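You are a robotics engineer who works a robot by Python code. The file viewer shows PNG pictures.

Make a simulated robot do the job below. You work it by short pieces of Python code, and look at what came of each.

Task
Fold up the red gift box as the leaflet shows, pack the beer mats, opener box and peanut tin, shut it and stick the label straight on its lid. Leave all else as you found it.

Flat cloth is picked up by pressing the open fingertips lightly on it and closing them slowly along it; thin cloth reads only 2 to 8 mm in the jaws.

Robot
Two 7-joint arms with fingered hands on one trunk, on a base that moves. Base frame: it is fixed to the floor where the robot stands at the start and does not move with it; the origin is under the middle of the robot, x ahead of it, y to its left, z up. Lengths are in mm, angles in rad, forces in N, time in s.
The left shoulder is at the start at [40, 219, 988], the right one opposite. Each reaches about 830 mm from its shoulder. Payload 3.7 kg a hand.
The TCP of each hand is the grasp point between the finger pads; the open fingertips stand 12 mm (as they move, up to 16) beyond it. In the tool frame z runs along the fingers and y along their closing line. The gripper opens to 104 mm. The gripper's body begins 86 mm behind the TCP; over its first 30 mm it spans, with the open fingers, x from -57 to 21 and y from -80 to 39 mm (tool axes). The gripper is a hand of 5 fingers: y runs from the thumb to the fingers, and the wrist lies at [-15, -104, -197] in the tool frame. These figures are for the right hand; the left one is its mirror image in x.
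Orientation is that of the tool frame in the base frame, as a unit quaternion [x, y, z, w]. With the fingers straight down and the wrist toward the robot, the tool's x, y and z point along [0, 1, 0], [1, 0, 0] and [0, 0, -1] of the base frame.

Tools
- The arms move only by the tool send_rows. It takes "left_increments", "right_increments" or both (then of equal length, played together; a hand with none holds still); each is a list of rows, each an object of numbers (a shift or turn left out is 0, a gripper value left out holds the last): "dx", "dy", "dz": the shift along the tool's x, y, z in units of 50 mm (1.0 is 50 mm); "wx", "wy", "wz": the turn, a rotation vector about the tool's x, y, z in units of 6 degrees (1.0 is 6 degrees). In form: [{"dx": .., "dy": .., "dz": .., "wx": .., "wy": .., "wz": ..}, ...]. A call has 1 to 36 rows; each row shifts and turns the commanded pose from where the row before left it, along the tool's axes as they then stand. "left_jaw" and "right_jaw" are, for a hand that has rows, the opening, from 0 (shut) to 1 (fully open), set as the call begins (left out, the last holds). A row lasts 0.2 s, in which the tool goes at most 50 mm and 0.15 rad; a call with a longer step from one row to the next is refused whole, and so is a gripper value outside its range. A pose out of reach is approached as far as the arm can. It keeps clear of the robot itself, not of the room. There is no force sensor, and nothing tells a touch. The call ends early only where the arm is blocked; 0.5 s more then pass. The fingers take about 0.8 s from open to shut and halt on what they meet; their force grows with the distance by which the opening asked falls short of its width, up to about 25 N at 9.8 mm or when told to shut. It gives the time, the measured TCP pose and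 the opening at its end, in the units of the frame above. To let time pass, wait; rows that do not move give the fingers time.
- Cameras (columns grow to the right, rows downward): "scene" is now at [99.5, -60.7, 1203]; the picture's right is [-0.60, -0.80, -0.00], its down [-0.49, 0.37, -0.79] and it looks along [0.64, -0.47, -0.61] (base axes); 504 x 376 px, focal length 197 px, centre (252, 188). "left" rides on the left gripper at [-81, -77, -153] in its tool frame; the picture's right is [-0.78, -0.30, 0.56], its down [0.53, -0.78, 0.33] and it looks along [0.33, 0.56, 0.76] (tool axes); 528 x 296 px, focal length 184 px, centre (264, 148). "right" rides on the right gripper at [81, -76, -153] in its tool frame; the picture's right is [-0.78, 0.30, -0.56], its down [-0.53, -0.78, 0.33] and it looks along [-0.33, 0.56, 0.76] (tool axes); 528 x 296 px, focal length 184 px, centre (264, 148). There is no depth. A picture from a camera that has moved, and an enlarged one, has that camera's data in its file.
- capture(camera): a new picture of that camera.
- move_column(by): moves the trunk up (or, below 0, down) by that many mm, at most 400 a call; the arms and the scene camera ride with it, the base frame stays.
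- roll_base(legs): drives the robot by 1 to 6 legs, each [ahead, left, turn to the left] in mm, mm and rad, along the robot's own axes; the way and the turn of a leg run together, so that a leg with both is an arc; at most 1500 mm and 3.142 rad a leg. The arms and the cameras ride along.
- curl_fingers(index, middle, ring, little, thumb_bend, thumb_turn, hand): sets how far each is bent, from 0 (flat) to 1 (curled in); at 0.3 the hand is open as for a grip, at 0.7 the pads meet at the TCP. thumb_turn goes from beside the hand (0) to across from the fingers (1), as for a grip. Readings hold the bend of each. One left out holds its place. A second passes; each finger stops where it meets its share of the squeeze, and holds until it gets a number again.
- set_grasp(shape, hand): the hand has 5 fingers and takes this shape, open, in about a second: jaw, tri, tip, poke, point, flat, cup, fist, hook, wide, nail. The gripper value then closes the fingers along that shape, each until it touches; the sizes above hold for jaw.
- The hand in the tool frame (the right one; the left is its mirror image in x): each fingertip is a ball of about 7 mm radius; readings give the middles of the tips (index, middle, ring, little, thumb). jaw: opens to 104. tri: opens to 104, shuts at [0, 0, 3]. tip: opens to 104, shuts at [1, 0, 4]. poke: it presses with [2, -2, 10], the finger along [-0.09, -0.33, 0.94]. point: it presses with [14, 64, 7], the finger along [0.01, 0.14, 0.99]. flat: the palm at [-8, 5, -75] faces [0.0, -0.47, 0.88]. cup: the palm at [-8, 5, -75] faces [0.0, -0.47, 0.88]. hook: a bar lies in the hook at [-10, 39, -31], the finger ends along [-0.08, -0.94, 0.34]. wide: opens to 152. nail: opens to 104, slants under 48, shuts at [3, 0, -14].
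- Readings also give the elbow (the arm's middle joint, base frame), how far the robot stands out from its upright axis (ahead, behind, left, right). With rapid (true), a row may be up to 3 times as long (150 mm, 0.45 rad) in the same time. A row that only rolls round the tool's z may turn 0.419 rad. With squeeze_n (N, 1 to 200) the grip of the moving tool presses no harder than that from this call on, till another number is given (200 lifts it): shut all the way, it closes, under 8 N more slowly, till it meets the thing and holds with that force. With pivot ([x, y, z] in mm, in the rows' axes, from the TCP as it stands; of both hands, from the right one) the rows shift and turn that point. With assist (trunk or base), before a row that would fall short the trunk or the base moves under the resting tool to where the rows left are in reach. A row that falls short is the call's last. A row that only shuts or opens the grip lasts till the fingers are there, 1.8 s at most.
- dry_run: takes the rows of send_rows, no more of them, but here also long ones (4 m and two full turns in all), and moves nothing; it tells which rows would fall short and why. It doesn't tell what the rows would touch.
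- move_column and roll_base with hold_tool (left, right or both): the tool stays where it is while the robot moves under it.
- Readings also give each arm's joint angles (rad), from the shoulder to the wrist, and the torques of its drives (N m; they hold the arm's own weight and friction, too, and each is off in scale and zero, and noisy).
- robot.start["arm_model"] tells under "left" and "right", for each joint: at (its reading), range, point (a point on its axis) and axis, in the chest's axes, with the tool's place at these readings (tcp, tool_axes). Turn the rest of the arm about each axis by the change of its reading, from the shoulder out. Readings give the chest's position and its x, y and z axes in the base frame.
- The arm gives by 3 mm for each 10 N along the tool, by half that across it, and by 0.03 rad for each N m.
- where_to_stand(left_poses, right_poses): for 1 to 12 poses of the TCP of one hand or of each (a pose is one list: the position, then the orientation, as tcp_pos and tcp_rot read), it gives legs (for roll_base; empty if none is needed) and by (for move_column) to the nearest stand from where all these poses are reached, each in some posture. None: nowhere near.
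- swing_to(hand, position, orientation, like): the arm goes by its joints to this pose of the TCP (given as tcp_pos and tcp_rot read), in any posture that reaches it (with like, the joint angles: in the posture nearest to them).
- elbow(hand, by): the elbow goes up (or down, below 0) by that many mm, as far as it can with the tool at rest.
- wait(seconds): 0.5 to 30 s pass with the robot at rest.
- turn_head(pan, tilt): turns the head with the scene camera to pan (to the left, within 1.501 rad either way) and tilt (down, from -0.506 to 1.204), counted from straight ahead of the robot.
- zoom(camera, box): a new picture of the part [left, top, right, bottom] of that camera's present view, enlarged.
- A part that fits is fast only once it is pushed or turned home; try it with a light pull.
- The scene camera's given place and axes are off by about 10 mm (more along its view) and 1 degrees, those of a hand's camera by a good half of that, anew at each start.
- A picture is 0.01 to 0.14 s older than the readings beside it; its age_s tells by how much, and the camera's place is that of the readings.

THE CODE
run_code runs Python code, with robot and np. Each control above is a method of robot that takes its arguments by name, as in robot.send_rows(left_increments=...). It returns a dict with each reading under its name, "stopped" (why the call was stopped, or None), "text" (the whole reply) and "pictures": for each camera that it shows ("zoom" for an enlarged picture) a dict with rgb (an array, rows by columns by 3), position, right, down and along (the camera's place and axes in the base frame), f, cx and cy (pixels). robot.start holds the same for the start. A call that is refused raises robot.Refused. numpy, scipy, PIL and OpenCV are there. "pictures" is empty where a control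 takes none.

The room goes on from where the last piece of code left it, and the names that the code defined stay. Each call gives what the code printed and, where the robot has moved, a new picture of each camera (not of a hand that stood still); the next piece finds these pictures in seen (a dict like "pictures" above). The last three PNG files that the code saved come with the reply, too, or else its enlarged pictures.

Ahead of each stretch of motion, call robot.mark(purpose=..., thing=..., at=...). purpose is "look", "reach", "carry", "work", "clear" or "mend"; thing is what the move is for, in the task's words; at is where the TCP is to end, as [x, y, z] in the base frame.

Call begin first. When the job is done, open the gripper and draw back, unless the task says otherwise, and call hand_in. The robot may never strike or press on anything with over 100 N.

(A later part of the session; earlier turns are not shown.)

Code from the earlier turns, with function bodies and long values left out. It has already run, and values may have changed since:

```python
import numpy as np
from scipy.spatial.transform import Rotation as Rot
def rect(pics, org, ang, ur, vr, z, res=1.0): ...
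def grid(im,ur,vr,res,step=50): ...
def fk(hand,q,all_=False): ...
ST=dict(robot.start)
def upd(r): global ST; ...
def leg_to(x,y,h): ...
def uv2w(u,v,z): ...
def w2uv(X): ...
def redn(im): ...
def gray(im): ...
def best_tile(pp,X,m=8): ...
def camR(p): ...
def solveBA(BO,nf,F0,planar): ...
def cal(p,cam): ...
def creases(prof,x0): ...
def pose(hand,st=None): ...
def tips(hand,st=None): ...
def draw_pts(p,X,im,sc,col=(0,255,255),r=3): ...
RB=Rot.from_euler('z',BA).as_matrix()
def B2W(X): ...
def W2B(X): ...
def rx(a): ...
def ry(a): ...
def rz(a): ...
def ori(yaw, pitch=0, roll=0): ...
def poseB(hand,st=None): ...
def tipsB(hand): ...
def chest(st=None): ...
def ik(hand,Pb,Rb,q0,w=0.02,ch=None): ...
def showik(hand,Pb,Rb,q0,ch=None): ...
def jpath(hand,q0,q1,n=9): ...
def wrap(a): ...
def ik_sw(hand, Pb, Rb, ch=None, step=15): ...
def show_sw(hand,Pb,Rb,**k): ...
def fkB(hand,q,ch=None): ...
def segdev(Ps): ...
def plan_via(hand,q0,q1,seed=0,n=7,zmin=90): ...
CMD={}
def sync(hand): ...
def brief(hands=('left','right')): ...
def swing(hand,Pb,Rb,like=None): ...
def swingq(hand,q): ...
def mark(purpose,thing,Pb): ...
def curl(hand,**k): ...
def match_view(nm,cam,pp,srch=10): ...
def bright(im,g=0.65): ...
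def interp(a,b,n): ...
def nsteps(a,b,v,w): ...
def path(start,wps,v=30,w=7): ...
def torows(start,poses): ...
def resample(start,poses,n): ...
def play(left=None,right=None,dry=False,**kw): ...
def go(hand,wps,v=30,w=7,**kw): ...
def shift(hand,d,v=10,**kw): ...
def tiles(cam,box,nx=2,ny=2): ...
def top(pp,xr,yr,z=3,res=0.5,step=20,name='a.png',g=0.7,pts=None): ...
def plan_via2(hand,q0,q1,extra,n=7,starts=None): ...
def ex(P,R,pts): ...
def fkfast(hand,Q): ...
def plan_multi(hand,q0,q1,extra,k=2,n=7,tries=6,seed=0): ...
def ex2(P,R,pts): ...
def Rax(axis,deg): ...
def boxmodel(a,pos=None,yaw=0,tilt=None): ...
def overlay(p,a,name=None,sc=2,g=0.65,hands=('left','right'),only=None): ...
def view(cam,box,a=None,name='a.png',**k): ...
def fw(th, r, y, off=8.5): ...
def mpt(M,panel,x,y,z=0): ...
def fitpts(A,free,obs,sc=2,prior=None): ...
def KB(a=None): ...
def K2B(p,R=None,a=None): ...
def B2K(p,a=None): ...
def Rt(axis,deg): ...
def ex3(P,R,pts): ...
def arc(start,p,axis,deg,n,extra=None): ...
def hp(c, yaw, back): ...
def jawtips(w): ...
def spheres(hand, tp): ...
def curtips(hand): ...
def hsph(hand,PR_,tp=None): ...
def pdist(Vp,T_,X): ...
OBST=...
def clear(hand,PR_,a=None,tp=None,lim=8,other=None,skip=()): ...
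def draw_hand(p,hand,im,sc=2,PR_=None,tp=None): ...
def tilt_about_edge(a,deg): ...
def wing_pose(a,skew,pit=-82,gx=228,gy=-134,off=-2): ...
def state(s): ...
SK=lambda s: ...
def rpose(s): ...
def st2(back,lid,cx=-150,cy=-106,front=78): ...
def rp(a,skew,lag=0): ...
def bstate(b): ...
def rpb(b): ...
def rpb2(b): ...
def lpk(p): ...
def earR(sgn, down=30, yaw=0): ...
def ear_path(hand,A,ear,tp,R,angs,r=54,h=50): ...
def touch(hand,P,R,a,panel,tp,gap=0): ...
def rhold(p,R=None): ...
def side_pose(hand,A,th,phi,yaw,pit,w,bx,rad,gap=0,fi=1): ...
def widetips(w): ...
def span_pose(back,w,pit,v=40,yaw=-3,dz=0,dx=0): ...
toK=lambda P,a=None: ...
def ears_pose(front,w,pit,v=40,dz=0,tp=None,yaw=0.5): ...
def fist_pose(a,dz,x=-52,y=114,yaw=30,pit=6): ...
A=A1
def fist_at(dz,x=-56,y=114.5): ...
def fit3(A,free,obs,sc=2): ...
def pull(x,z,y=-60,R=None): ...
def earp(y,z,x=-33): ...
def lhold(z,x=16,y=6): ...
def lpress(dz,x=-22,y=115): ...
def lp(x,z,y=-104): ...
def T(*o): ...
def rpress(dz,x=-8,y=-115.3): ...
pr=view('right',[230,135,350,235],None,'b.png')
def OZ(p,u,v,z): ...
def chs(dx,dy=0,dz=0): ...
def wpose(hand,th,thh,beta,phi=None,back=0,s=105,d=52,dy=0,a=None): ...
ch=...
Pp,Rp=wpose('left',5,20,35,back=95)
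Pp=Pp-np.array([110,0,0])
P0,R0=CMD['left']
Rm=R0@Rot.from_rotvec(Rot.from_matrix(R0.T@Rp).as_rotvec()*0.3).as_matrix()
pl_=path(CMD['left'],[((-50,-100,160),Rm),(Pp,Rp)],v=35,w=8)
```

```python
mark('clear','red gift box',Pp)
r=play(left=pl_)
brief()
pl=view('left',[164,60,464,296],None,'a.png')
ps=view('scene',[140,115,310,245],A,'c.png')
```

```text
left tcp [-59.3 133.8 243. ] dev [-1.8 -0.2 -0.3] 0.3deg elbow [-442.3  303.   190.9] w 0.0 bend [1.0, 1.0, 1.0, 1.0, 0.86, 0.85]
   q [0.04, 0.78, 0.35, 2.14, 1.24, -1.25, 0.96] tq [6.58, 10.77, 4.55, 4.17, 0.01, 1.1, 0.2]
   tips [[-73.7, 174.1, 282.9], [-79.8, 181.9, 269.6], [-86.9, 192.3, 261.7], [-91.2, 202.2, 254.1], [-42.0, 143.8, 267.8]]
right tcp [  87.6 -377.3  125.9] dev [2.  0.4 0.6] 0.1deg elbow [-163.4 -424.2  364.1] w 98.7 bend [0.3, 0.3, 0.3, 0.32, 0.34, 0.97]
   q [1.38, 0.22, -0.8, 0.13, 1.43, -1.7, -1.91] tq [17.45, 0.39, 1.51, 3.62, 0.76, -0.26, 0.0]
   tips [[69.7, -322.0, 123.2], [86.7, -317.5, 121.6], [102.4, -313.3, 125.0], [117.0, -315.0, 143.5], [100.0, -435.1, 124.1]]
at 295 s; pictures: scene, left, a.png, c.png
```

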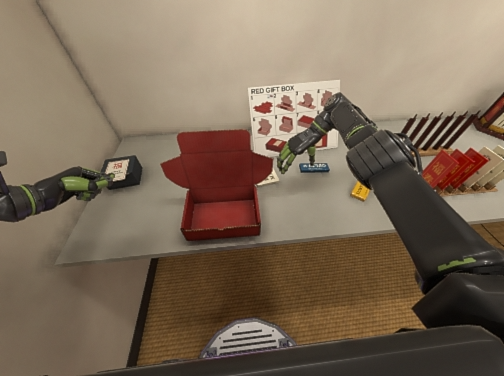

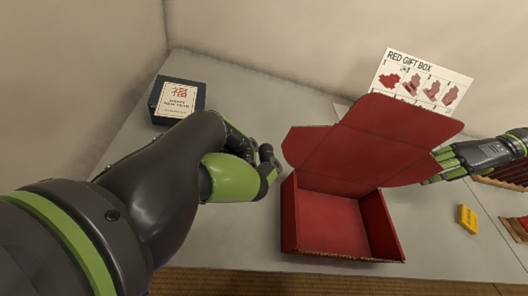

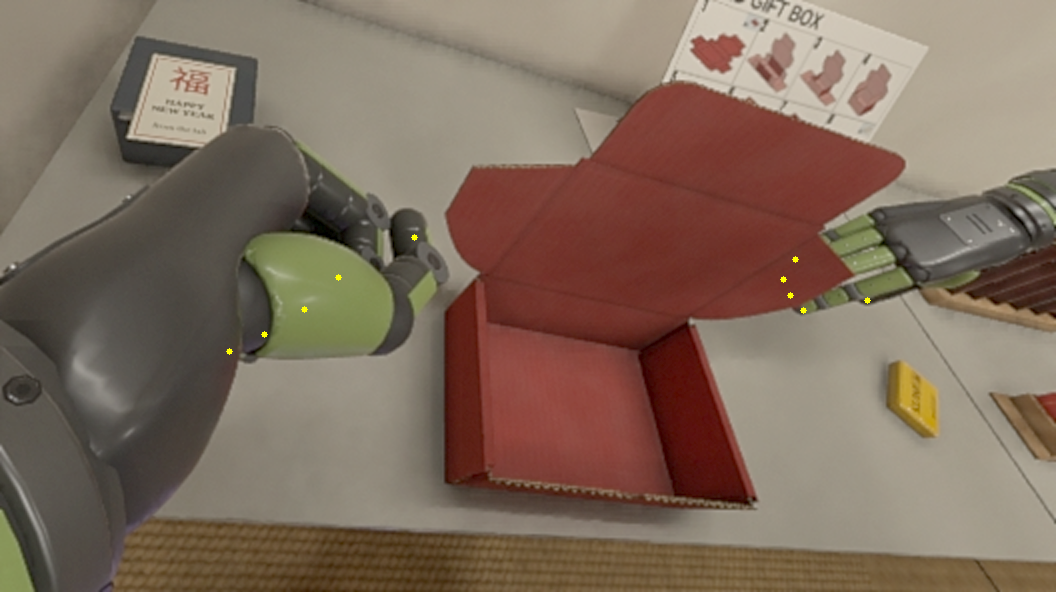

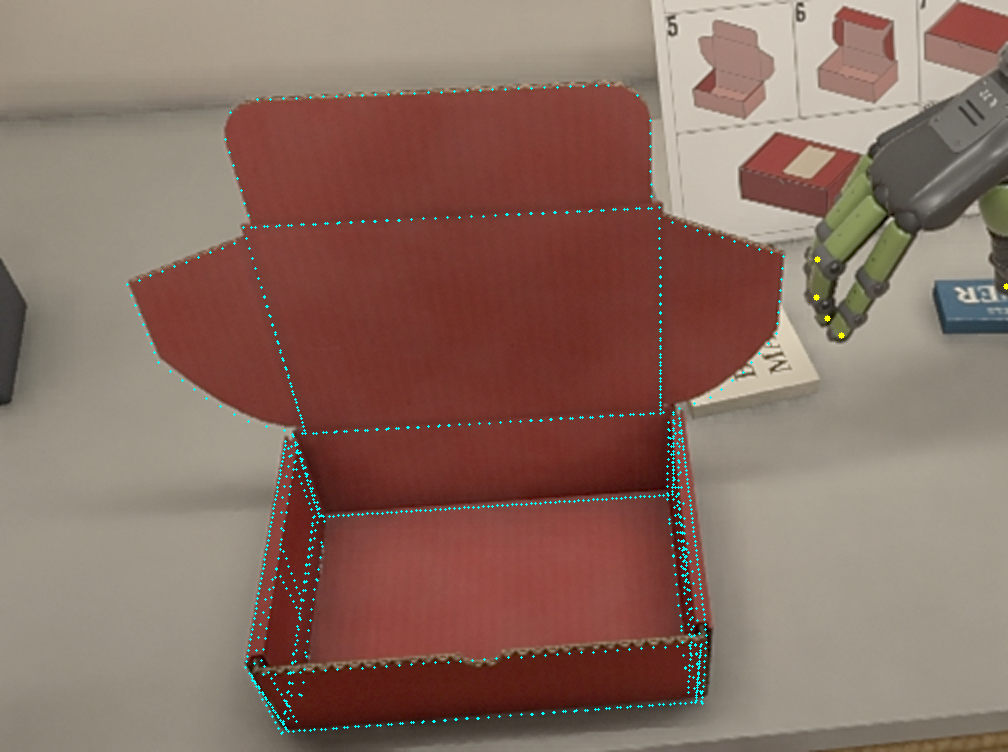

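```python
plw=view('left',[335,175,425,275],None,'a.png',g=0.5)
pld=view('left',[135,65,225,135],None,'b.png',g=0.9)
psd=view('scene',[90,145,160,197],None,'c.png',g=0.9)
```

```text
at 295 s; pictures: a.png, b.png, c.png
```

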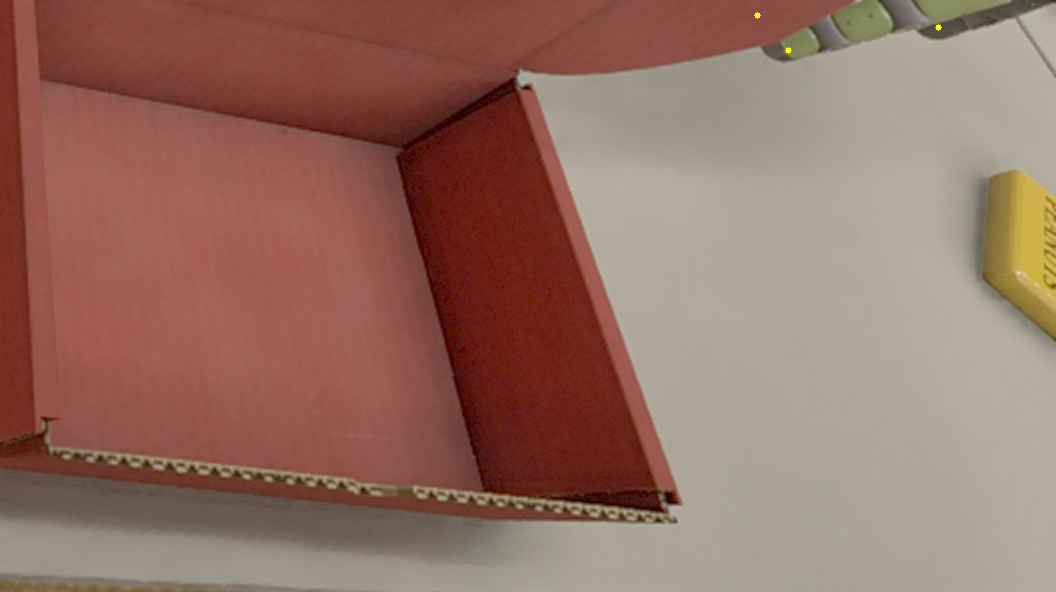

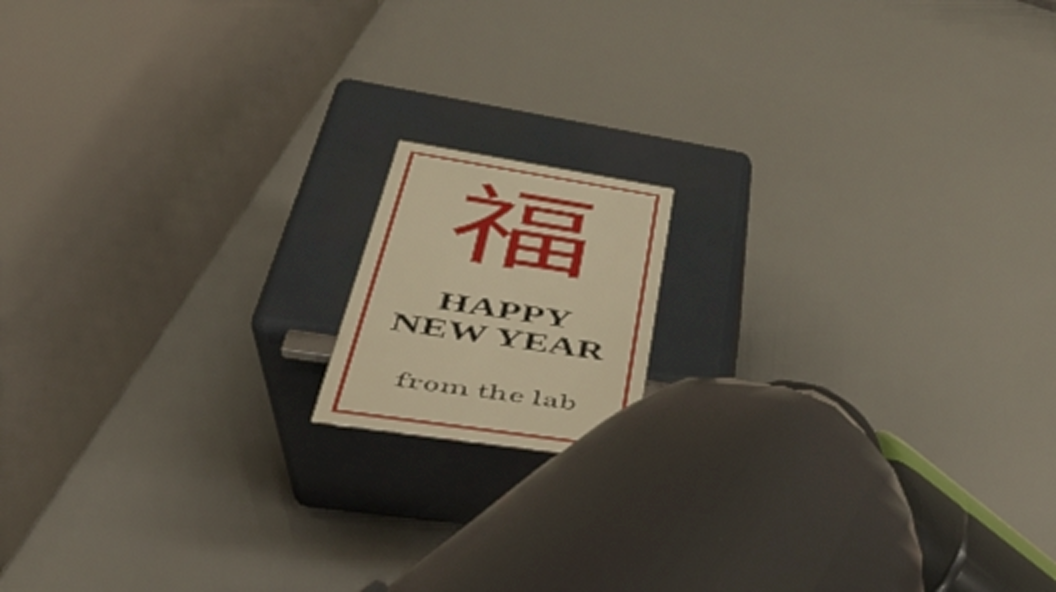

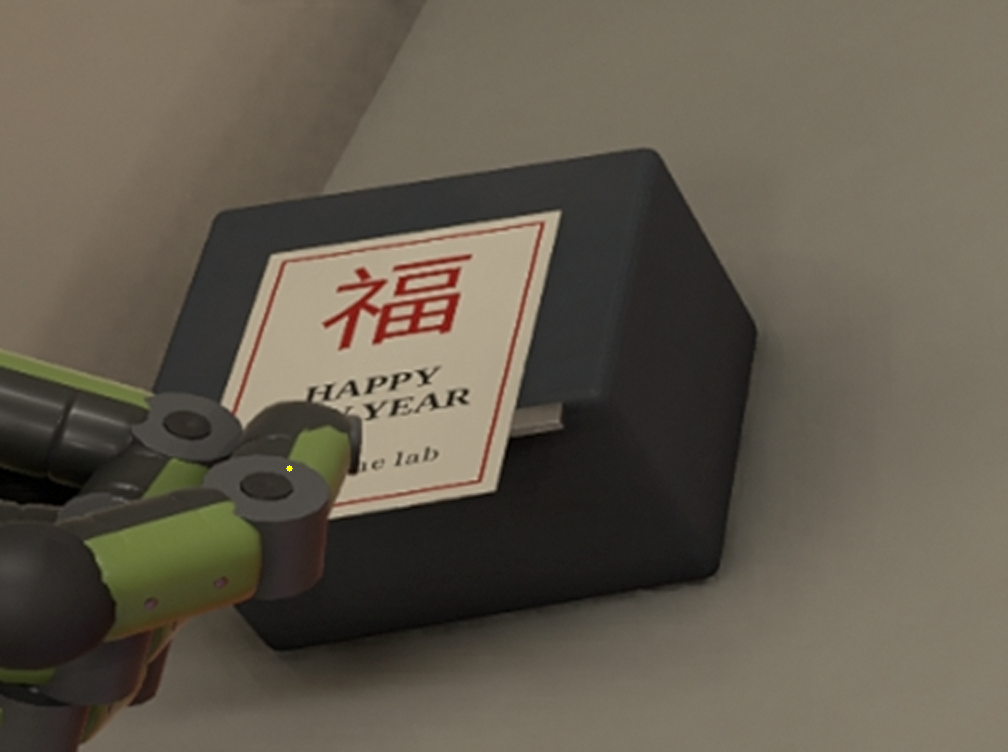

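```python
print('label far-left',T((pld,399,141),(psd,270,254)),'far-right',T((pld,675,188),(psd,561,211)))
for z in (95,100,105): print(z,OZ(pld,311,422,z),OZ(psd,496,490,z),OZ(pld,399,141,z),OZ(pld,675,188,z),OZ(psd,270,254,z),OZ(psd,561,211,z))
print('disp',T((pld,340,79),(psd,216,212)),T((pld,752,154),(psd,657,149)))
plt_=view('left',[440,190,500,245],None,'a.png',g=0.9)
pst=view('scene',[340,168,385,205],None,'b.png',g=0.9)
A=fitpts(A,['x','y','yaw','front','back','lid','wL','wR','tuck'],[(ps,'wR',272,-176,784,252),(ps,'wL',272,176,128,281),(ps,'front',-152,116.5,249,668),(ps,'front',-152,-116.5,705,636),(ps,'front',-76,116.5,286,732),(ps,'front',-76,-116.5,699,702),(ps,'lid',302,108.5,243,227),(ps,'lid',302,-108.5,662,206),(pl,'wL',272,176,471,168),(pl,'wR',272,-176,853,276),(pl,'front',-152,-116.5,756,507),(pl,'lid',302,108.5,584,159),(pl,'front',-152,116.5,489,475)])
```

```text
label far-left (array([269.5, 359.6,  64.2]), [0.3, 0.3]) far-right (array([276.2, 280.1,  67.6]), [0.8, 0.8])
95 [125.4 329.8  95. ] [131.7 242.5  95. ] [232.8 344.6  95. ] [243.7 273.1  95. ] [230.5 330.2  95. ] [240.2 257.6  95. ]
100 [121.1 327.6 100. ] [126.4 238.6 100. ] [226.8 342.2 100. ] [237.5 271.8 100. ] [224.3 325.4 100. ] [233.8 253.5 100. ]
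105 [116.8 325.4 105. ] [121.1 234.7 105. ] [220.8 339.7 105. ] [231.3 270.5 105. ] [218.  320.7 105. ] [227.5 249.5 105. ]
disp (array([295. , 385.2,  60.8]), [0.4, 0.4]) (array([305.5, 262.1,  65.5]), [1.2, 1.2])
{'x': -19.9, 'y': -98.8, 'yaw': -2.0, 'front': 88.6, 'back': 94.4, 'lid': -15.4, 'wL': -1.2, 'wR': 4.1, 'tuck': 0.0} res [1.9, 1.0, 1.1, 3.2, 0.7, 2.4, 0.6, 2.2, 3.9, 1.6, 0.8, 0.4, 3.2]
at 295 s; pictures: a.png, b.png
```

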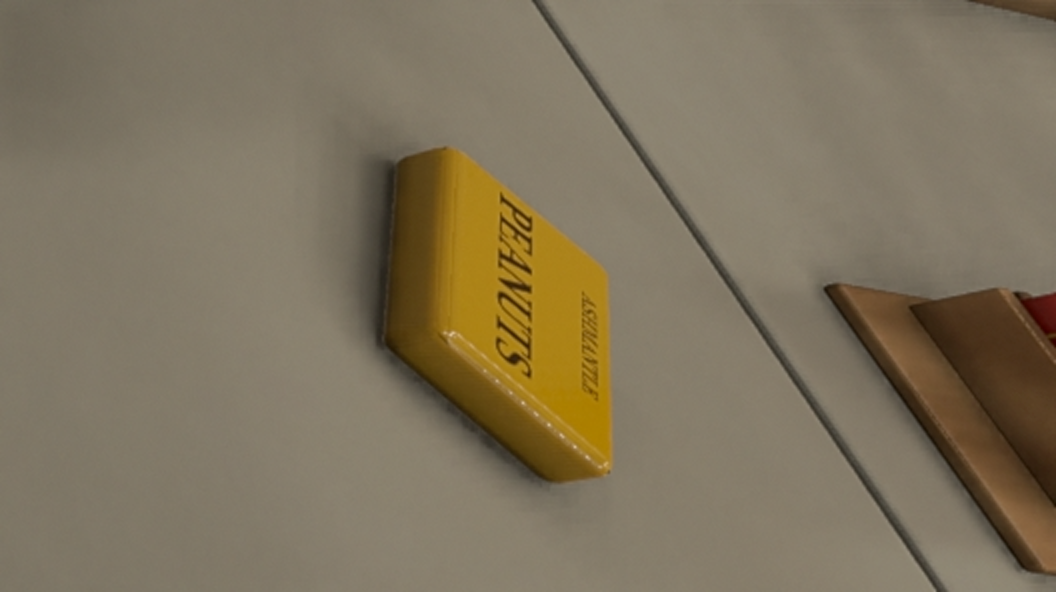

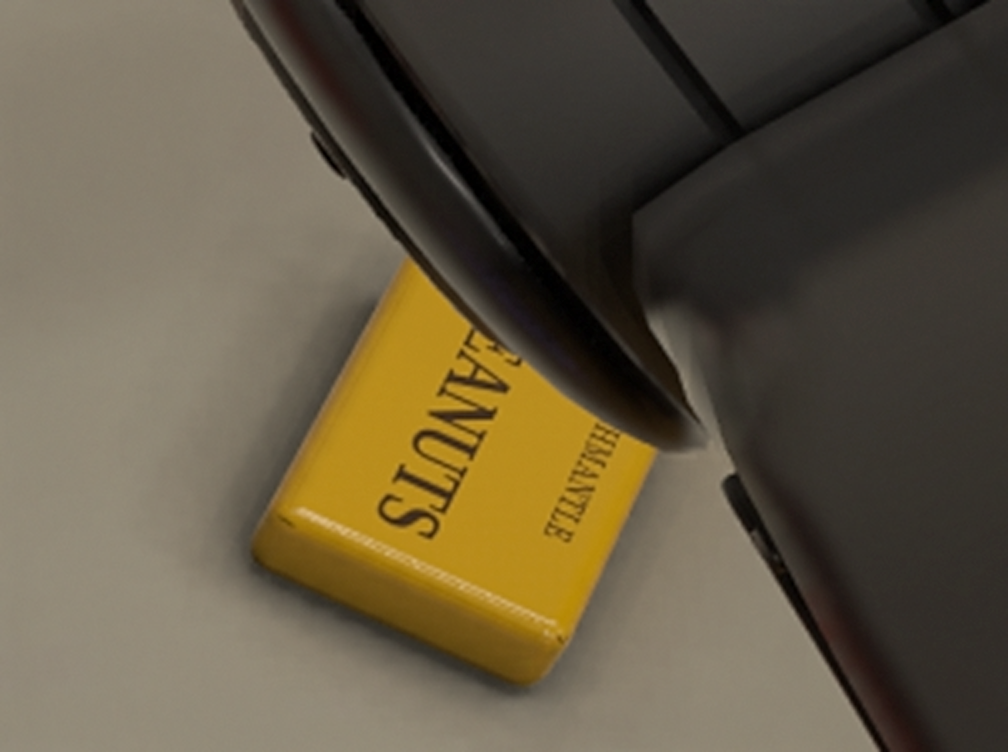

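```python
A.update(back=86,lid=-1,front=86)
A=fitpts(A,['x','y','yaw','lid'],[(ps,'wR',272,-176,784,252),(ps,'wL',272,176,128,281),(ps,'front',-152,116.5,249,668),(ps,'front',-152,-116.5,705,636),(ps,'front',-76,116.5,286,732),(ps,'front',-76,-116.5,699,702),(ps,'lid',302,108.5,243,227),(ps,'lid',302,-108.5,662,206),(pl,'wL',272,176,471,168),(pl,'wR',272,-176,853,276),(pl,'front',-152,-116.5,756,507),(pl,'lid',302,108.5,584,159),(pl,'front',-152,116.5,489,475)])
print(T((plt_,445,335),(pst,283,518)),T((plt_,607,470),(pst,562,638)),T((plt_,385,343),(pst,253,553)),T((plt_,550,482),(pst,530,684)))
for z in (22,26): print([OZ(plt_,u,v,z) for u,v in ((445,335),(607,470),(608,272),(447,148))])
print(ST['robot x, y, heading'])
x0,y0,h0=ST['robot x, y, heading']; d=RB@np.array([110,0,0]); STAND0=(x0,y0,h0)
leg=leg_to(x0+d[0],y0+d[1],h0); print(leg)
mark('reach','beer mats',poseB('right')[0]+np.array([110,0,0]))
r=upd(robot.roll_base(legs=[leg])); sync('left'); sync('right'); brief(); print(ST['robot x, y, heading'])
```

```text
{'x': -17.4, 'y': -98.7, 'yaw': -2.0, 'lid': -0.4} res [1.4, 1.2, 1.5, 3.5, 2.4, 3.4, 0.9, 2.1, 4.9, 2.9, 0.7, 2.2, 3.4]
(array([  32.4, -598.2,   17.5]), [0.3, 0.3]) (array([  -1.2, -637.4,   16.7]), [0.6, 0.6]) (array([  34.7, -599.1,    2.4]), [1.2, 1.2]) (array([  -1.5, -637.4,    2.4]), [1.0, 1.0])
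[array([  30.1, -588.7,   22. ]), array([  -3.7, -625.3,   22. ]), array([  59.2, -687.9,   22. ]), array([  93.6, -646.2,   22. ])]
[array([  28.3, -580.7,   26. ]), array([  -5.2, -616.8,   26. ]), array([  57.1, -678.8,   26. ]), array([  91.1, -637.5,   26. ])]
[72.1, -166.1, -0.347]
[109.99502388457876, 1.0462889806115214, 0.0]
left tcp [ 52.  133.1 242.7] dev [0. 0. 0.] 0.0deg elbow [-326.8  299.4  188.4] w 0.0 bend [1.0, 1.0, 1.0, 1.0, 0.86, 0.85]
   q [0.04, 0.78, 0.35, 2.14, 1.24, -1.24, 0.96] tq [5.68, 9.81, 4.99, 4.19, 0.15, 1.09, 0.22]
   tips [[37.5, 173.6, 282.3], [31.5, 181.4, 269.0], [24.4, 191.8, 261.0], [20.2, 201.6, 253.4], [69.2, 143.2, 267.5]]
right tcp [ 199.8 -376.6  124. ] dev [0. 0. 0.] 0.0deg elbow [ -51.8 -422.6  361.7] w 98.7 bend [0.3, 0.3, 0.3, 0.32, 0.34, 0.97]
   q [1.38, 0.22, -0.8, 0.13, 1.43, -1.7, -1.91] tq [17.78, 0.89, 1.57, 3.62, 0.76, -0.33, 0.0]
   tips [[182.0, -321.3, 121.3], [199.0, -316.8, 119.7], [214.8, -312.6, 123.1], [229.3, -314.3, 141.6], [212.1, -434.4, 122.2]]
[173.6, -205.6, -0.348]
at 297 s; pictures: scene, right, left
```

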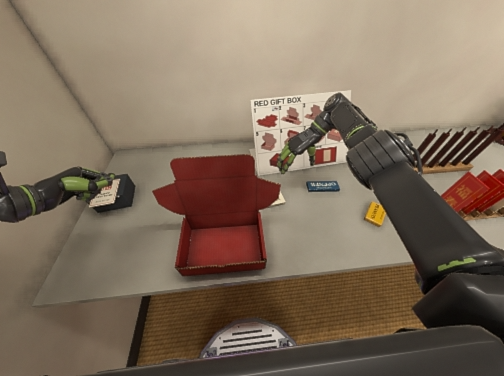

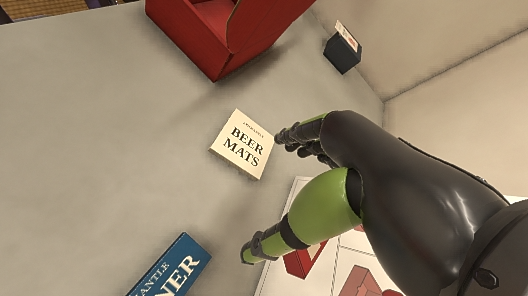

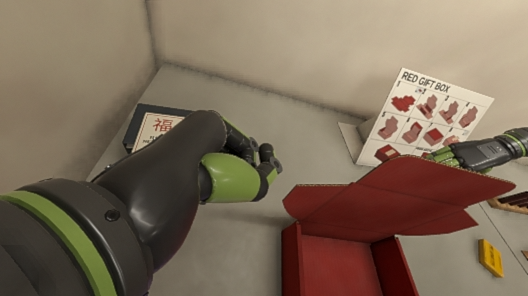

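```python
pr2=view('right',[190,95,300,195],None,'a.png',g=0.9)
pr3=view('right',[110,220,230,296],None,'b.png',g=0.9)
ps2=view('scene',[295,135,355,200],None,'c.png',g=0.9)
```

```text
at 297 s; pictures: a.png, b.png, c.png
```

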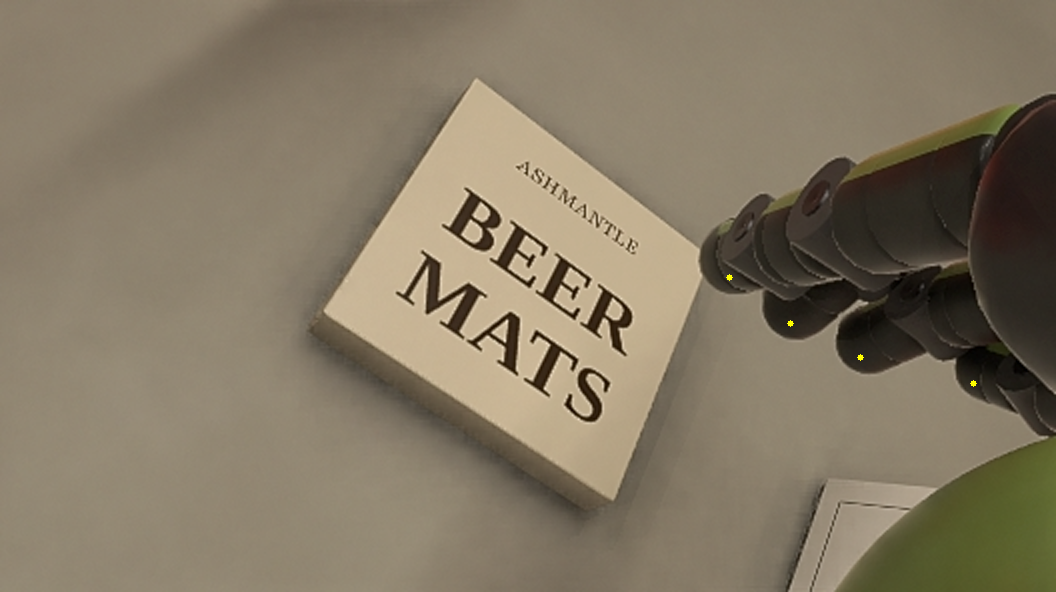

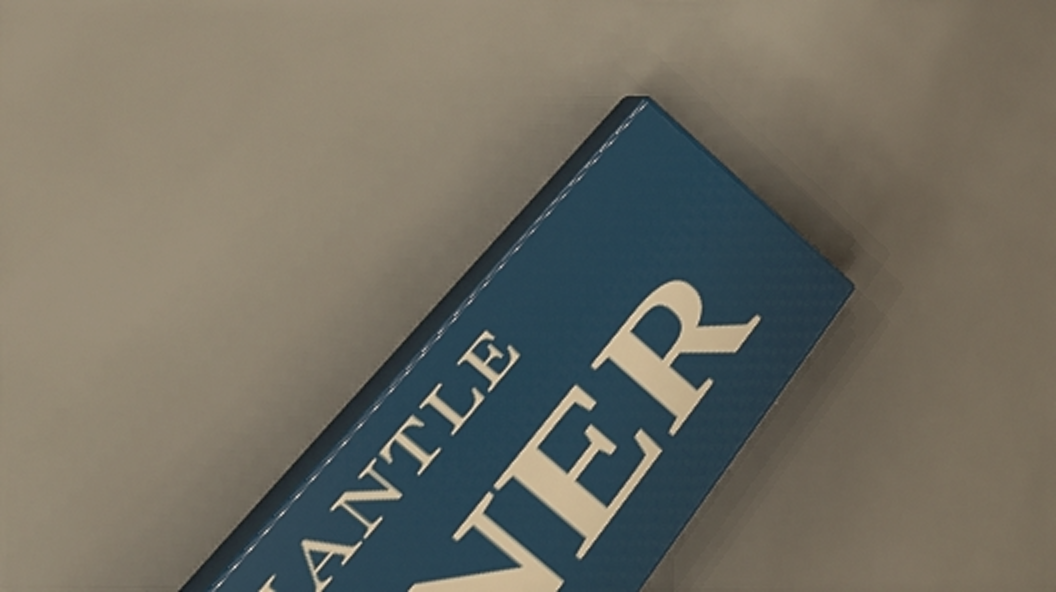

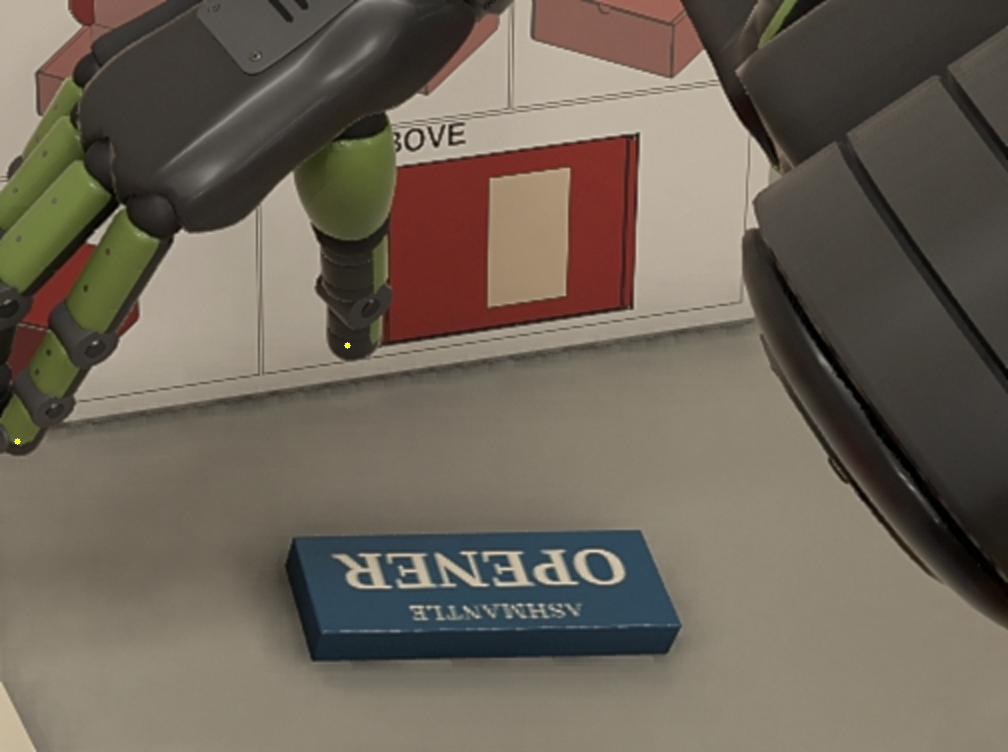

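```python
print(T((pr2,324,313),(pr,368,347)),T((pr2,476,78),(pr,464,88)))
for z in (15,17,18.5): 
    C=np.array([OZ(pr2,u,v,z) for u,v in ((324,313),(476,78),(613,502))]); print(z,C.tolist(),'centre',(C[1]+C[2])/2,np.linalg.norm(C[1]-C[0]),np.linalg.norm(C[2]-C[0]),np.degrees(np.arctan2(*(C[2]-C[0])[1::-1])),np.degrees(np.arctan2(*(C[1]-C[0])[1::-1])))
print('bot',OZ(pr2,311,331,3),OZ(pr2,588,511,3))
print('opener',T((pr3,648,98),(ps2,321,632)),T((pr3,854,288),(ps2,294,538)),T((pr3,625,97),(ps2,313,660)))
print([OZ(ps2,u,v,22) for u,v in ((321,632),(294,538),(640,531),(681,626))])
```

```text
(array([ 130.5, -332.8,   19.4]), [0.5, 0.5]) (array([ 114.5, -242.3,   21.6]), [0.4, 0.4])
15 [[130.4, -330.0, 15.0], [114.0, -235.9, 15.0], [224.4, -313.9, 15.0]] centre [ 169.2 -274.9   15. ] 95.51842754149588 95.36881041514569 9.719119362377704 99.8863624037077
17 [[130.4, -331.0, 17.0], [114.2, -237.6, 17.0], [223.7, -315.1, 17.0]] centre [ 168.9 -276.4   17. ] 94.79451460923254 94.64512665742488 9.671320997879853 99.83991639829752
18.5 [[130.4, -331.8, 18.5], [114.3, -239.0, 18.5], [223.1, -315.9, 18.5]] centre [ 168.7 -277.4   18.5] 94.1862516506523 94.05370806087338 9.732725032975235 99.84235496987989
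bot [ 131.2 -330.2    3. ] [ 223.6 -314.7    3. ]
opener (array([ 177.9, -438. ,   22.2]), [0.3, 0.3]) (array([ 222.2, -442.1,   21.6]), [0.1, 0.1]) (array([ 177.5, -438.3,    8. ]), [0.3, 0.3])
[array([ 178.4, -437.9,   22. ]), array([ 221.9, -441.8,   22. ]), array([ 211.5, -564.5,   22. ]), array([ 167.2, -560.7,   22. ])]
at 297 s; pictures: none, as the robot has not moved
```

```python
Rm=ori(99.8); Pm=np.array([168.8,-277.5,0])+Rm[:,0]*5
OBST['mats']=((114,-333,0),(224,-222,19))
pp=path(CMD['right'],[(Pm+[3,-8,62],Rm),(Pm+[0,0,36],Rm,14)],v=30)
for p in pp: print(p[0].round(),clear('right',p,A,lim=15))
mark('reach','beer mats',Pm+[0,0,14.5])
r=play(right=pp); brief(('right',))
pr2=view('right',[170,70,400,296],None,'a.png',g=0.9)
print(tipsB('right')@Rm[:,1]-Pm@Rm[:,1])
```

```text
[ 192. -354.  108.] {'leaflet:wrist': 11}
[ 183. -331.   93.] {}
[ 175. -309.   78.] {}
[ 167. -286.   62.] {}
[ 165. -282.   49.] {}
[ 164. -278.   36.] {'mats:ring_tip': 10, 'mats:thumb_tip': 8, 'mats:index_tip': 7, 'mats:middle_tip': 6}
right tcp [ 160.8 -280.3   36.5] dev [-3.1 -2.   0.5] 0.3deg elbow [ -93.8 -443.5  256.3] w 98.7 bend [0.3, 0.3, 0.3, 0.32, 0.34, 0.97]
   q [1.01, 0.29, -0.78, 0.77, 1.43, -1.5, -1.51] tq [15.42, 1.16, 3.77, 4.23, 0.86, -0.05, 0.04]
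   tips [[145.0, -224.4, 33.9], [162.0, -220.5, 32.3], [178.0, -216.9, 35.7], [192.4, -219.2, 54.2], [170.9, -338.5, 34.6]]
[ 56.4  57.3  58.2  53.4 -60.5]
at 299 s; pictures: scene, right, a.png
```

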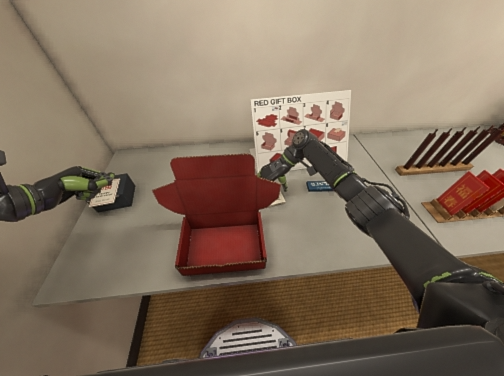

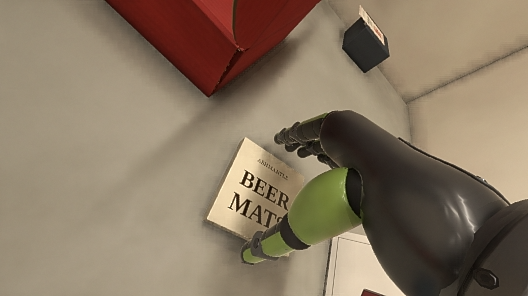

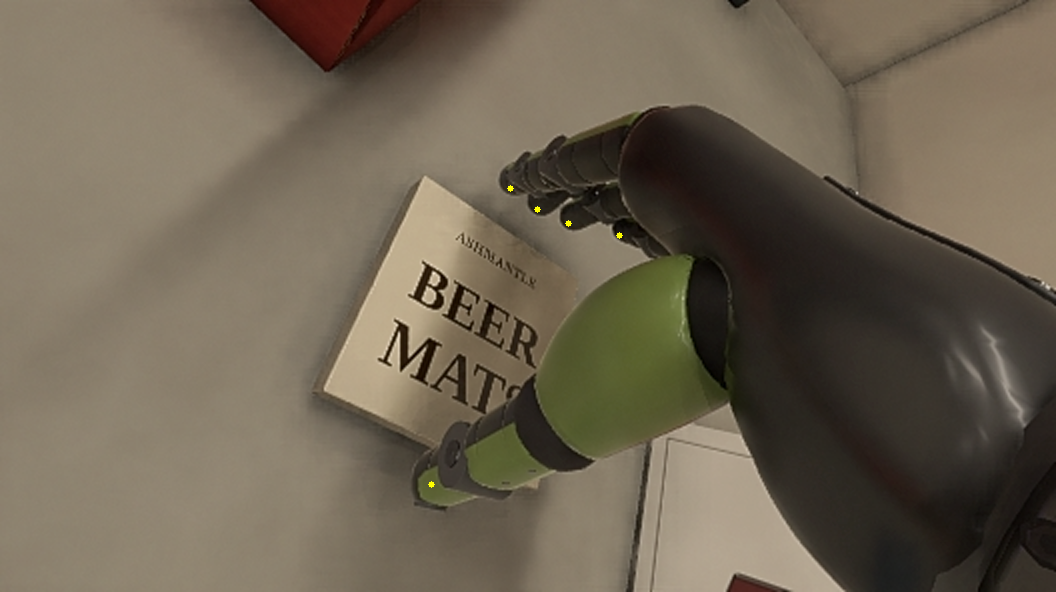

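```python
for z in (16,18.5):
    C=np.array([OZ(pr2,u,v,z) for u,v in ((323,389),(425,176))]); print(z,C.tolist(),(C-Pm)@Rm[:,1])
print(T((pr2,323,389),(pr,368,347)),T((pr2,425,176),(pr,464,88)))
off=np.array([3,2.2,-0.5])
r=go('right',[(Pm+off+[0,0,14.5],Rm)],v=11); brief(('right',))
```

```text
16 [[129.8, -330.7, 16.0], [114.1, -237.3, 16.0]] [-45.8  48.9]
18.5 [[129.3, -331.2, 18.5], [113.7, -239.2, 18.5]] [-46.2  47.1]
(array([ 130.7, -331.3,   16.5]), [1.1, 1.1]) (array([ 113.1, -244.6,   24.5]), [0.7, 0.7])
right tcp [ 165.  -277.6   13.9] dev [-1.9 -1.4 -0.1] 0.4deg elbow [ -90.6 -429.3  255.7] w 98.7 bend [0.3, 0.3, 0.3, 0.32, 0.34, 0.97]
   q [1.01, 0.25, -0.78, 0.66, 1.42, -1.47, -1.59] tq [16.27, 0.8, 3.25, 4.35, 0.78, 0.0, 0.02]
   tips [[149.2, -221.6, 11.3], [166.3, -217.7, 9.7], [182.2, -214.1, 13.0], [196.7, -216.4, 31.5], [175.2, -335.8, 12.0]]
at 300 s; pictures: scene, right
```

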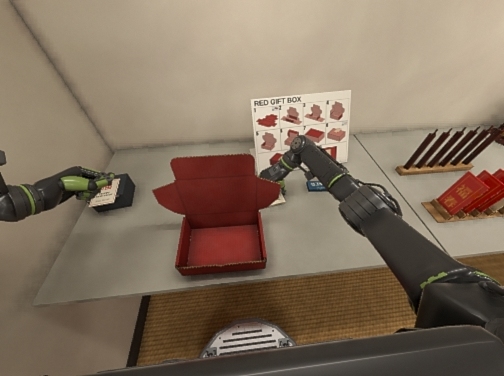

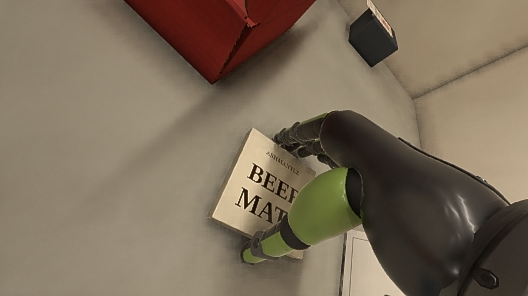

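```python
r=play(right=[CMD['right']],right_jaw=0.0,squeeze_n=12); brief(('right',))
Rb_=ori(90+A['yaw']); Pdrop=K2B((3,-35,0),a=A); Pdrop[2]=0; print(Pdrop)
def smooth(start,pts,Rend,v=32,rad=60,w=7):
    # rounded polyline through pts with the turn spread along it
    Q=[np.array(start[0],float)]+[np.array(p,float) for p in pts]; D=[Q[0]]
    for i in range(1,len(Q)-1):
        a,b,c=Q[i-1],Q[i],Q[i+1]; r1=min(rad,np.linalg.norm(b-a)*(0.5 if i>1 else 0.7)); r2=min(rad,np.linalg.norm(c-b)*(0.5 if i<len(Q)-2 else 0.7))
        p0=b+(a-b)/np.linalg.norm(a-b)*r1; p2=b+(c-b)/np.linalg.norm(c-b)*r2
        D+=[(1-t)**2*p0+2*t*(1-t)*b+t*t*p2 for t in np.linspace(0,1,12)]
    D.append(Q[-1]); D=np.array(D); S=np.r_[0,np.cumsum(np.linalg.norm(np.diff(D,axis=0),axis=1))]
    rv=Rot.from_matrix(start[1].T@Rend).as_rotvec(); n=int(max(np.ceil(S[-1]/v),np.ceil(np.degrees(np.linalg.norm(rv))/w),2))+1
    wts=np.ones(n); wts[0]=wts[-1]=0.5; s=np.cumsum(wts)/wts.sum()
    return [(np.array([np.interp(x*S[-1],S,D[:,k]) for k in range(3)]),start[1]@Rot.from_rotvec(rv*x).as_matrix()) for x in s]
P0=CMD['right'][0]
pp=smooth(CMD['right'],[P0+[0,0,45],(135,-378,105),(-25,-378,125),Pdrop+[-6,0,125],Pdrop+[0,0,80]],Rb_,v=32,rad=45)
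for p in pp: print(p[0].round(),clear('right',p,A,lim=15))
play(right=pp,dry=True)
```

```text
right tcp [ 164.9 -277.7   14.4] dev [-2.  -1.5  0.4] 0.2deg elbow [ -92.2 -431.1  255.9] w 91.8 bend [0.34, 0.34, 0.36, 0.43, 0.36, 0.98]
   q [1.01, 0.25, -0.78, 0.66, 1.42, -1.47, -1.59] tq [16.14, 0.43, 3.23, 3.93, 0.87, -0.07, -0.04]
   tips [[150.2, -226.8, 10.2], [166.3, -222.5, 10.4], [183.3, -221.9, 13.8], [198.4, -227.0, 28.0], [174.1, -330.1, 11.7]]
[ -15.6 -133.8    0. ]
[ 167. -276.   30.] {'mats:index': 11, 'mats:middle': 11, 'mats:ring_tip': 3, 'mats:ring': 15, 'mats:thumb_tip': 0, 'mats:index_tip': -1, 'mats:middle_tip': 0, 'mats:thumb': 11}
[ 163. -288.   58.] {}
[ 156. -312.   75.] {}
[ 147. -339.   88.] {}
[ 132. -364.   99.] {}
[ 106. -377.  108.] {}
[  75. -378.  113.] {}
[  44. -378.  116.] {}
[  13. -378.  120.] {}
[ -15. -365.  124.] {}
[ -24. -336.  125.] {}
[ -24. -305.  125.] {}
[ -24. -274.  125.] {}
[ -23. -243.  125.] {}
[ -23. -212.  125.] {}
[ -22. -181.  125.] {}
[ -21. -150.  120.] {}
[ -18. -134.   95.] {}
[ -16. -134.   80.] {}
every row is in reach
right fingertips at the last pose, as now bent (base frame): [[553.0, -268.0, 857.0], [569.0, -274.0, 857.0], [584.0, -282.0, 861.0], [595.0, -294.0, 874.0], [520.0, -369.0, 858.0]]
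at 301 s; pictures: scene, right
```

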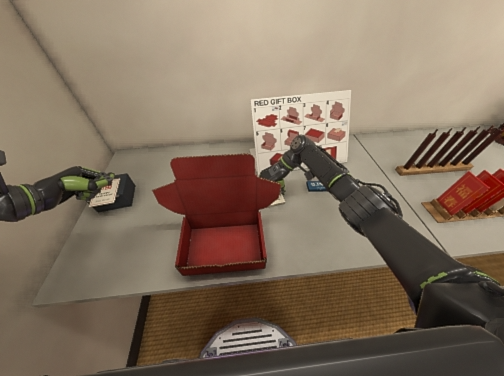

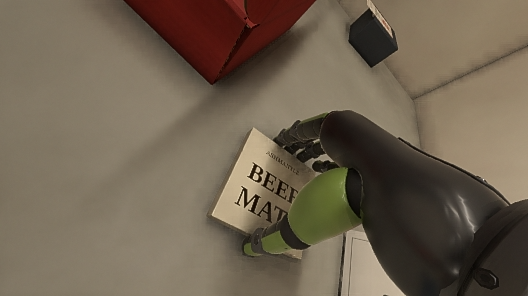

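```python
mark('carry','beer mats',Pdrop+[0,0,18])
r=play(right=pp); brief(('right',))
pr2=view('right',[100,0,528,296],A,'a.png',g=0.8)
```

```text
right tcp [ -18.3 -136.9   81.3] dev [-2.7 -3.1  1.3] 0.2deg elbow [-162.7 -476.5  186.7] w 88.4 bend [0.35, 0.35, 0.35, 0.4, 0.38, 0.98]
   q [0.68, 0.39, -0.89, 1.87, 1.12, -1.37, -0.48] tq [10.89, -0.1, 5.01, 4.51, 0.4, 0.7, 0.02]
   tips [[-22.3, -84.2, 77.1], [-5.7, -84.6, 77.2], [11.5, -84.7, 81.3], [24.9, -91.3, 96.2], [-21.0, -188.6, 78.4]]
at 305 s; pictures: scene, right, a.png
```

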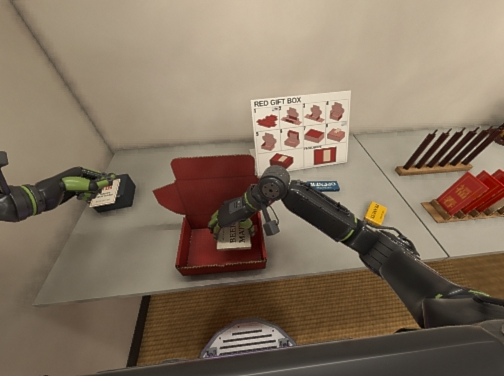

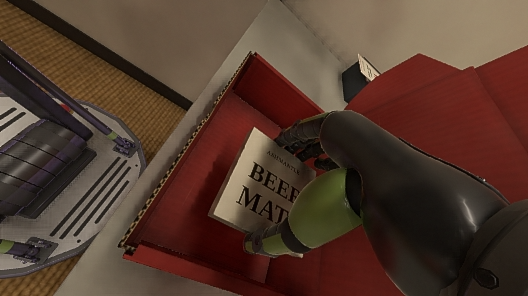

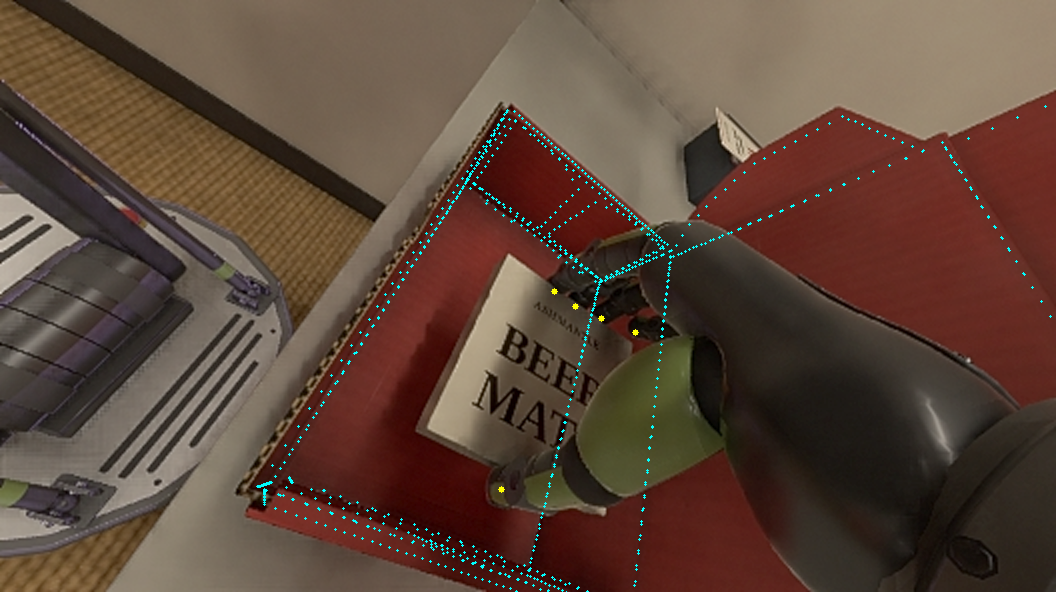

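```python
A1=fitpts(A,['x','y','z','yaw','front','lid'],[(pr2,'front',-152,116.5,504,104),(pr2,'front',-152,-116.5,243,493),(pr2,'wL',272,176,837,107),(pr2,'lid',302,108.5,946,134),(ps,'wR',272,-176,784,252),(ps,'wL',272,176,128,281),(ps,'front',-152,116.5,249,668),(ps,'front',-152,-116.5,705,636),(ps,'front',-76,116.5,286,732),(ps,'front',-76,-116.5,699,702),(pl,'front',-152,-116.5,756,507),(pl,'front',-152,116.5,489,475)])
A=A1
Pdrop=K2B((3,-33,0),a=A); Pdrop[2]=0; print(Pdrop)
for z in (60,40,18):
    for w in (92,104): print(z,w,clear('right',(Pdrop+[0,0,z],Rb_),A,tp=jawtips(w),lim=12))
```

```text
{'x': -21.0, 'y': -99.4, 'z': 3.5, 'yaw': -1.8, 'front': 88.4, 'lid': -0.1} res [3.4, 3.7, 3.7, 0.7, 1.0, 1.4, 1.5, 2.1, 1.1, 1.3, 2.4, 5.6]
[ -19.  -132.5    0. ]
60 92 {}
60 104 {'tR:thumb': 10, 'iR:thumb_tip': 11, 'iR:thumb': 10}
40 92 {}
40 104 {'iR:thumb_tip': 11, 'iR:thumb': 10}
18 92 {'base:index': 12, 'base:middle': 11, 'base:ring_tip': 3, 'base:thumb_tip': 1, 'base:index_tip': 0, 'base:middle_tip': -1, 'base:thumb': 11, 'table:ring_tip': 10, 'table:thumb_tip': 7, 'table:index_tip': 7, 'table:middle_tip': 6}
18 104 {'base:ring_tip': 4, 'base:thumb_tip': 2, 'base:index_tip': 2, 'base:middle_tip': 0, 'base:thumb': 12, 'iR:thumb_tip': 11, 'iR:thumb': 10, 'table:ring_tip': 11, 'table:thumb_tip': 8, 'table:index_tip': 8, 'table:middle_tip': 7}
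at 305 s; pictures: none, as the robot has not moved
```

```python
Pdrop=K2B((4,-35.5,0),a=A); Pdrop[2]=0
off=np.array([2.5,2.8,-0.8])
r=go('right',[(Pdrop+off+[0,0,55],Rb_,26),(Pdrop+off+[0,0,28],Rb_,27),(Pdrop+off+[0,0,17.3],Rb_,11)]); brief(('right',))
print(toK(poseB('right')[0]))
Ro=ori(-5); Po=np.array([194.7,-501.3,0])+Ro[:,0]*5
for y in (52,55):
  for w in (44,56): print(y,w,clear('right',(K2B((-2,y,0),a=A)*[1,1,0]+[0,0,18],Rb_),A,tp=jawtips(w),lim=12,skip=('base',)))
```

```text
right tcp [ -17.3 -134.9   17.2] dev [-1.7 -2.7  0.7] 0.1deg elbow [-184.4 -469.1  167.1] w 88.4 bend [0.35, 0.35, 0.35, 0.4, 0.38, 0.98]
   q [0.59, 0.39, -0.94, 1.75, 1.06, -1.24, -0.6] tq [10.24, -1.14, 4.49, 4.67, 0.48, 0.69, -0.04]
   tips [[-21.1, -82.1, 12.9], [-4.5, -82.6, 13.0], [12.7, -82.7, 17.3], [26.0, -89.4, 32.2], [-20.2, -186.5, 14.4]]
[  4.8 -35.3  17.2]
52 44 {'feL:index': 6, 'feL:middle': 9, 'beL:middle': 4, 'beL:ring': 5, 'sL:index': 10, 'sL:middle': 8, 'sL:ring': 8, 'iL:index': 2, 'iL:middle': 0, 'iL:little': 10, 'iL:ring': 1, 'table:ring_tip': 8, 'table:thumb_tip': 5, 'table:index_tip': 4, 'table:middle_tip': 4}
52 56 {'feL:index': 4, 'feL:middle': 7, 'beL:index': 11, 'beL:middle': 1, 'beL:little': 11, 'beL:ring': 2, 'sL:index': 7, 'sL:middle': 5, 'sL:ring': 5, 'iL:index': 0, 'iL:middle': -3, 'iL:little': 7, 'iL:ring': -2, 'table:ring_tip': 8, 'table:thumb_tip': 5, 'table:index_tip': 5, 'table:middle_tip': 4}
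55 44 {'feL:index': 3, 'feL:middle': 7, 'beL:index': 11, 'beL:middle': 1, 'beL:little': 11, 'beL:ring': 2, 'sL:index': 7, 'sL:middle': 5, 'sL:ring': 5, 'iL:index': -1, 'iL:middle': -3, 'iL:little': 7, 'iL:ring': -2, 'table:ring_tip': 8, 'table:thumb_tip': 5, 'table:index_tip': 4, 'table:middle_tip': 4}
55 56 {'feL:index': 1, 'feL:middle': 5, 'beL:index': 10, 'beL:middle': -2, 'beL:little': 8, 'beL:ring': -1, 'sL:index': 4, 'sL:middle': 2, 'sL:little': 12, 'sL:ring': 2, 'iL:index': -3, 'iL:middle': -6, 'iL:little': 4, 'iL:ring': -5, 'table:ring_tip': 8, 'table:thumb_tip': 5, 'table:index_tip': 5, 'table:middle_tip': 4}
at 306 s; pictures: scene, right
```

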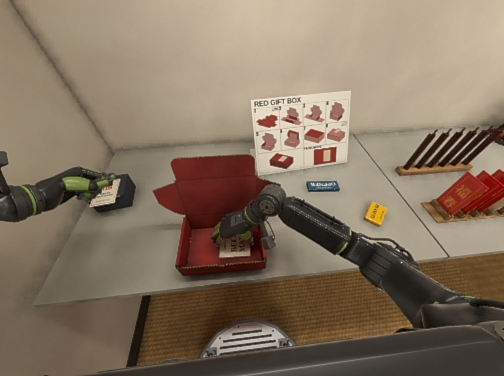

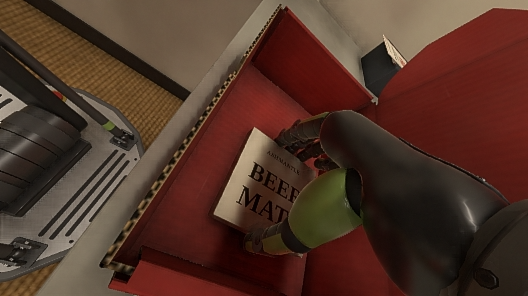

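```python
P0=CMD['right'][0]
r=go('right',[(P0+[0,-4,0.3],Rb_)])
mark('clear','beer mats',P0+[0,0,100])
r=play(right=[(P0+[0,-3.5,0.5],Rb_)]*3,right_jaw=0.96); brief(('right',))
Ro=ori(-5,5); Po=np.array([194.7,-501.3,0])+Ro[:,0]*5
P0=CMD['right'][0]
pp=smooth(CMD['right'],[P0+[0,0,112],(-35,-400,128),Po+[-25,8,80],Po+[0,0,42]],Ro,v=34,rad=50)
# keep the hand's turn out of the box: turn only after it has risen
def late_turn(start,pp,Rend,i0,i1=None):
    i1=len(pp)-1 if i1 is None else i1; rv=Rot.from_matrix(start[1].T@Rend).as_rotvec()
    return [(p,start[1]@Rot.from_rotvec(rv*np.clip((i-i0)/(i1-i0),0,1)).as_matrix()) for i,(p,_) in enumerate(pp)]
pp=late_turn(CMD['right'],pp,Ro,4,len(pp)-2)
print(len(pp))
for p in pp: print(p[0].round(),clear('right',p,A,lim=15))
play(right=pp,dry=True)
```

```text
right tcp [ -17.8 -137.    17.1] dev [-2.1 -1.3  0.1] 0.2deg elbow [-187.1 -470.6  166.8] w 96.3 bend [0.32, 0.32, 0.31, 0.32, 0.35, 0.98]
   q [0.59, 0.39, -0.94, 1.76, 1.06, -1.24, -0.6] tq [10.19, -0.28, 4.5, 4.66, 0.46, 0.56, 0.0]
   tips [[-21.8, -81.1, 13.1], [-5.1, -80.0, 13.6], [12.0, -79.6, 17.2], [27.2, -83.0, 35.9], [-19.2, -194.1, 14.9]]
20
[ -16. -136.   33.] {'beR:thumb_tip': 14, 'beR:thumb': 12, 'tR:thumb': 14, 'iR:thumb_tip': 10, 'iR:thumb': 8}
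[ -16. -136.   66.] {'beR:thumb_tip': 14, 'beR:thumb': 14, 'tR:thumb': 9, 'iR:thumb_tip': 10, 'iR:thumb': 9}
[ -16. -138.   98.] {'tR:thumb_tip': 13, 'iR:thumb_tip': 13}
[ -17. -157.  123.] {}
[ -19. -189.  129.] {}
[ -22. -221.  129.] {}
[ -24. -253.  129.] {}
[ -27. -286.  128.] {}
[ -29. -318.  128.] {'wR:little_tip': 15}
[ -31. -350.  128.] {}
[ -28. -382.  127.] {}
[  -9. -408.  122.] {}
[  19. -423.  115.] {}
[  48. -436.  109.] {}
[  77. -448.  102.] {}
[ 106. -461.   95.] {}
[ 135. -473.   88.] {}
[ 163. -485.   76.] {}
[ 186. -493.   55.] {}
[ 195. -496.   42.] {}
every row is in reach
right fingertips at the last pose, as now bent (base frame): [[672.0, -750.0, 824.0], [665.0, -766.0, 824.0], [659.0, -781.0, 828.0], [649.0, -794.0, 847.0], [566.0, -709.0, 816.0]]
at 308 s; pictures: scene, right
```

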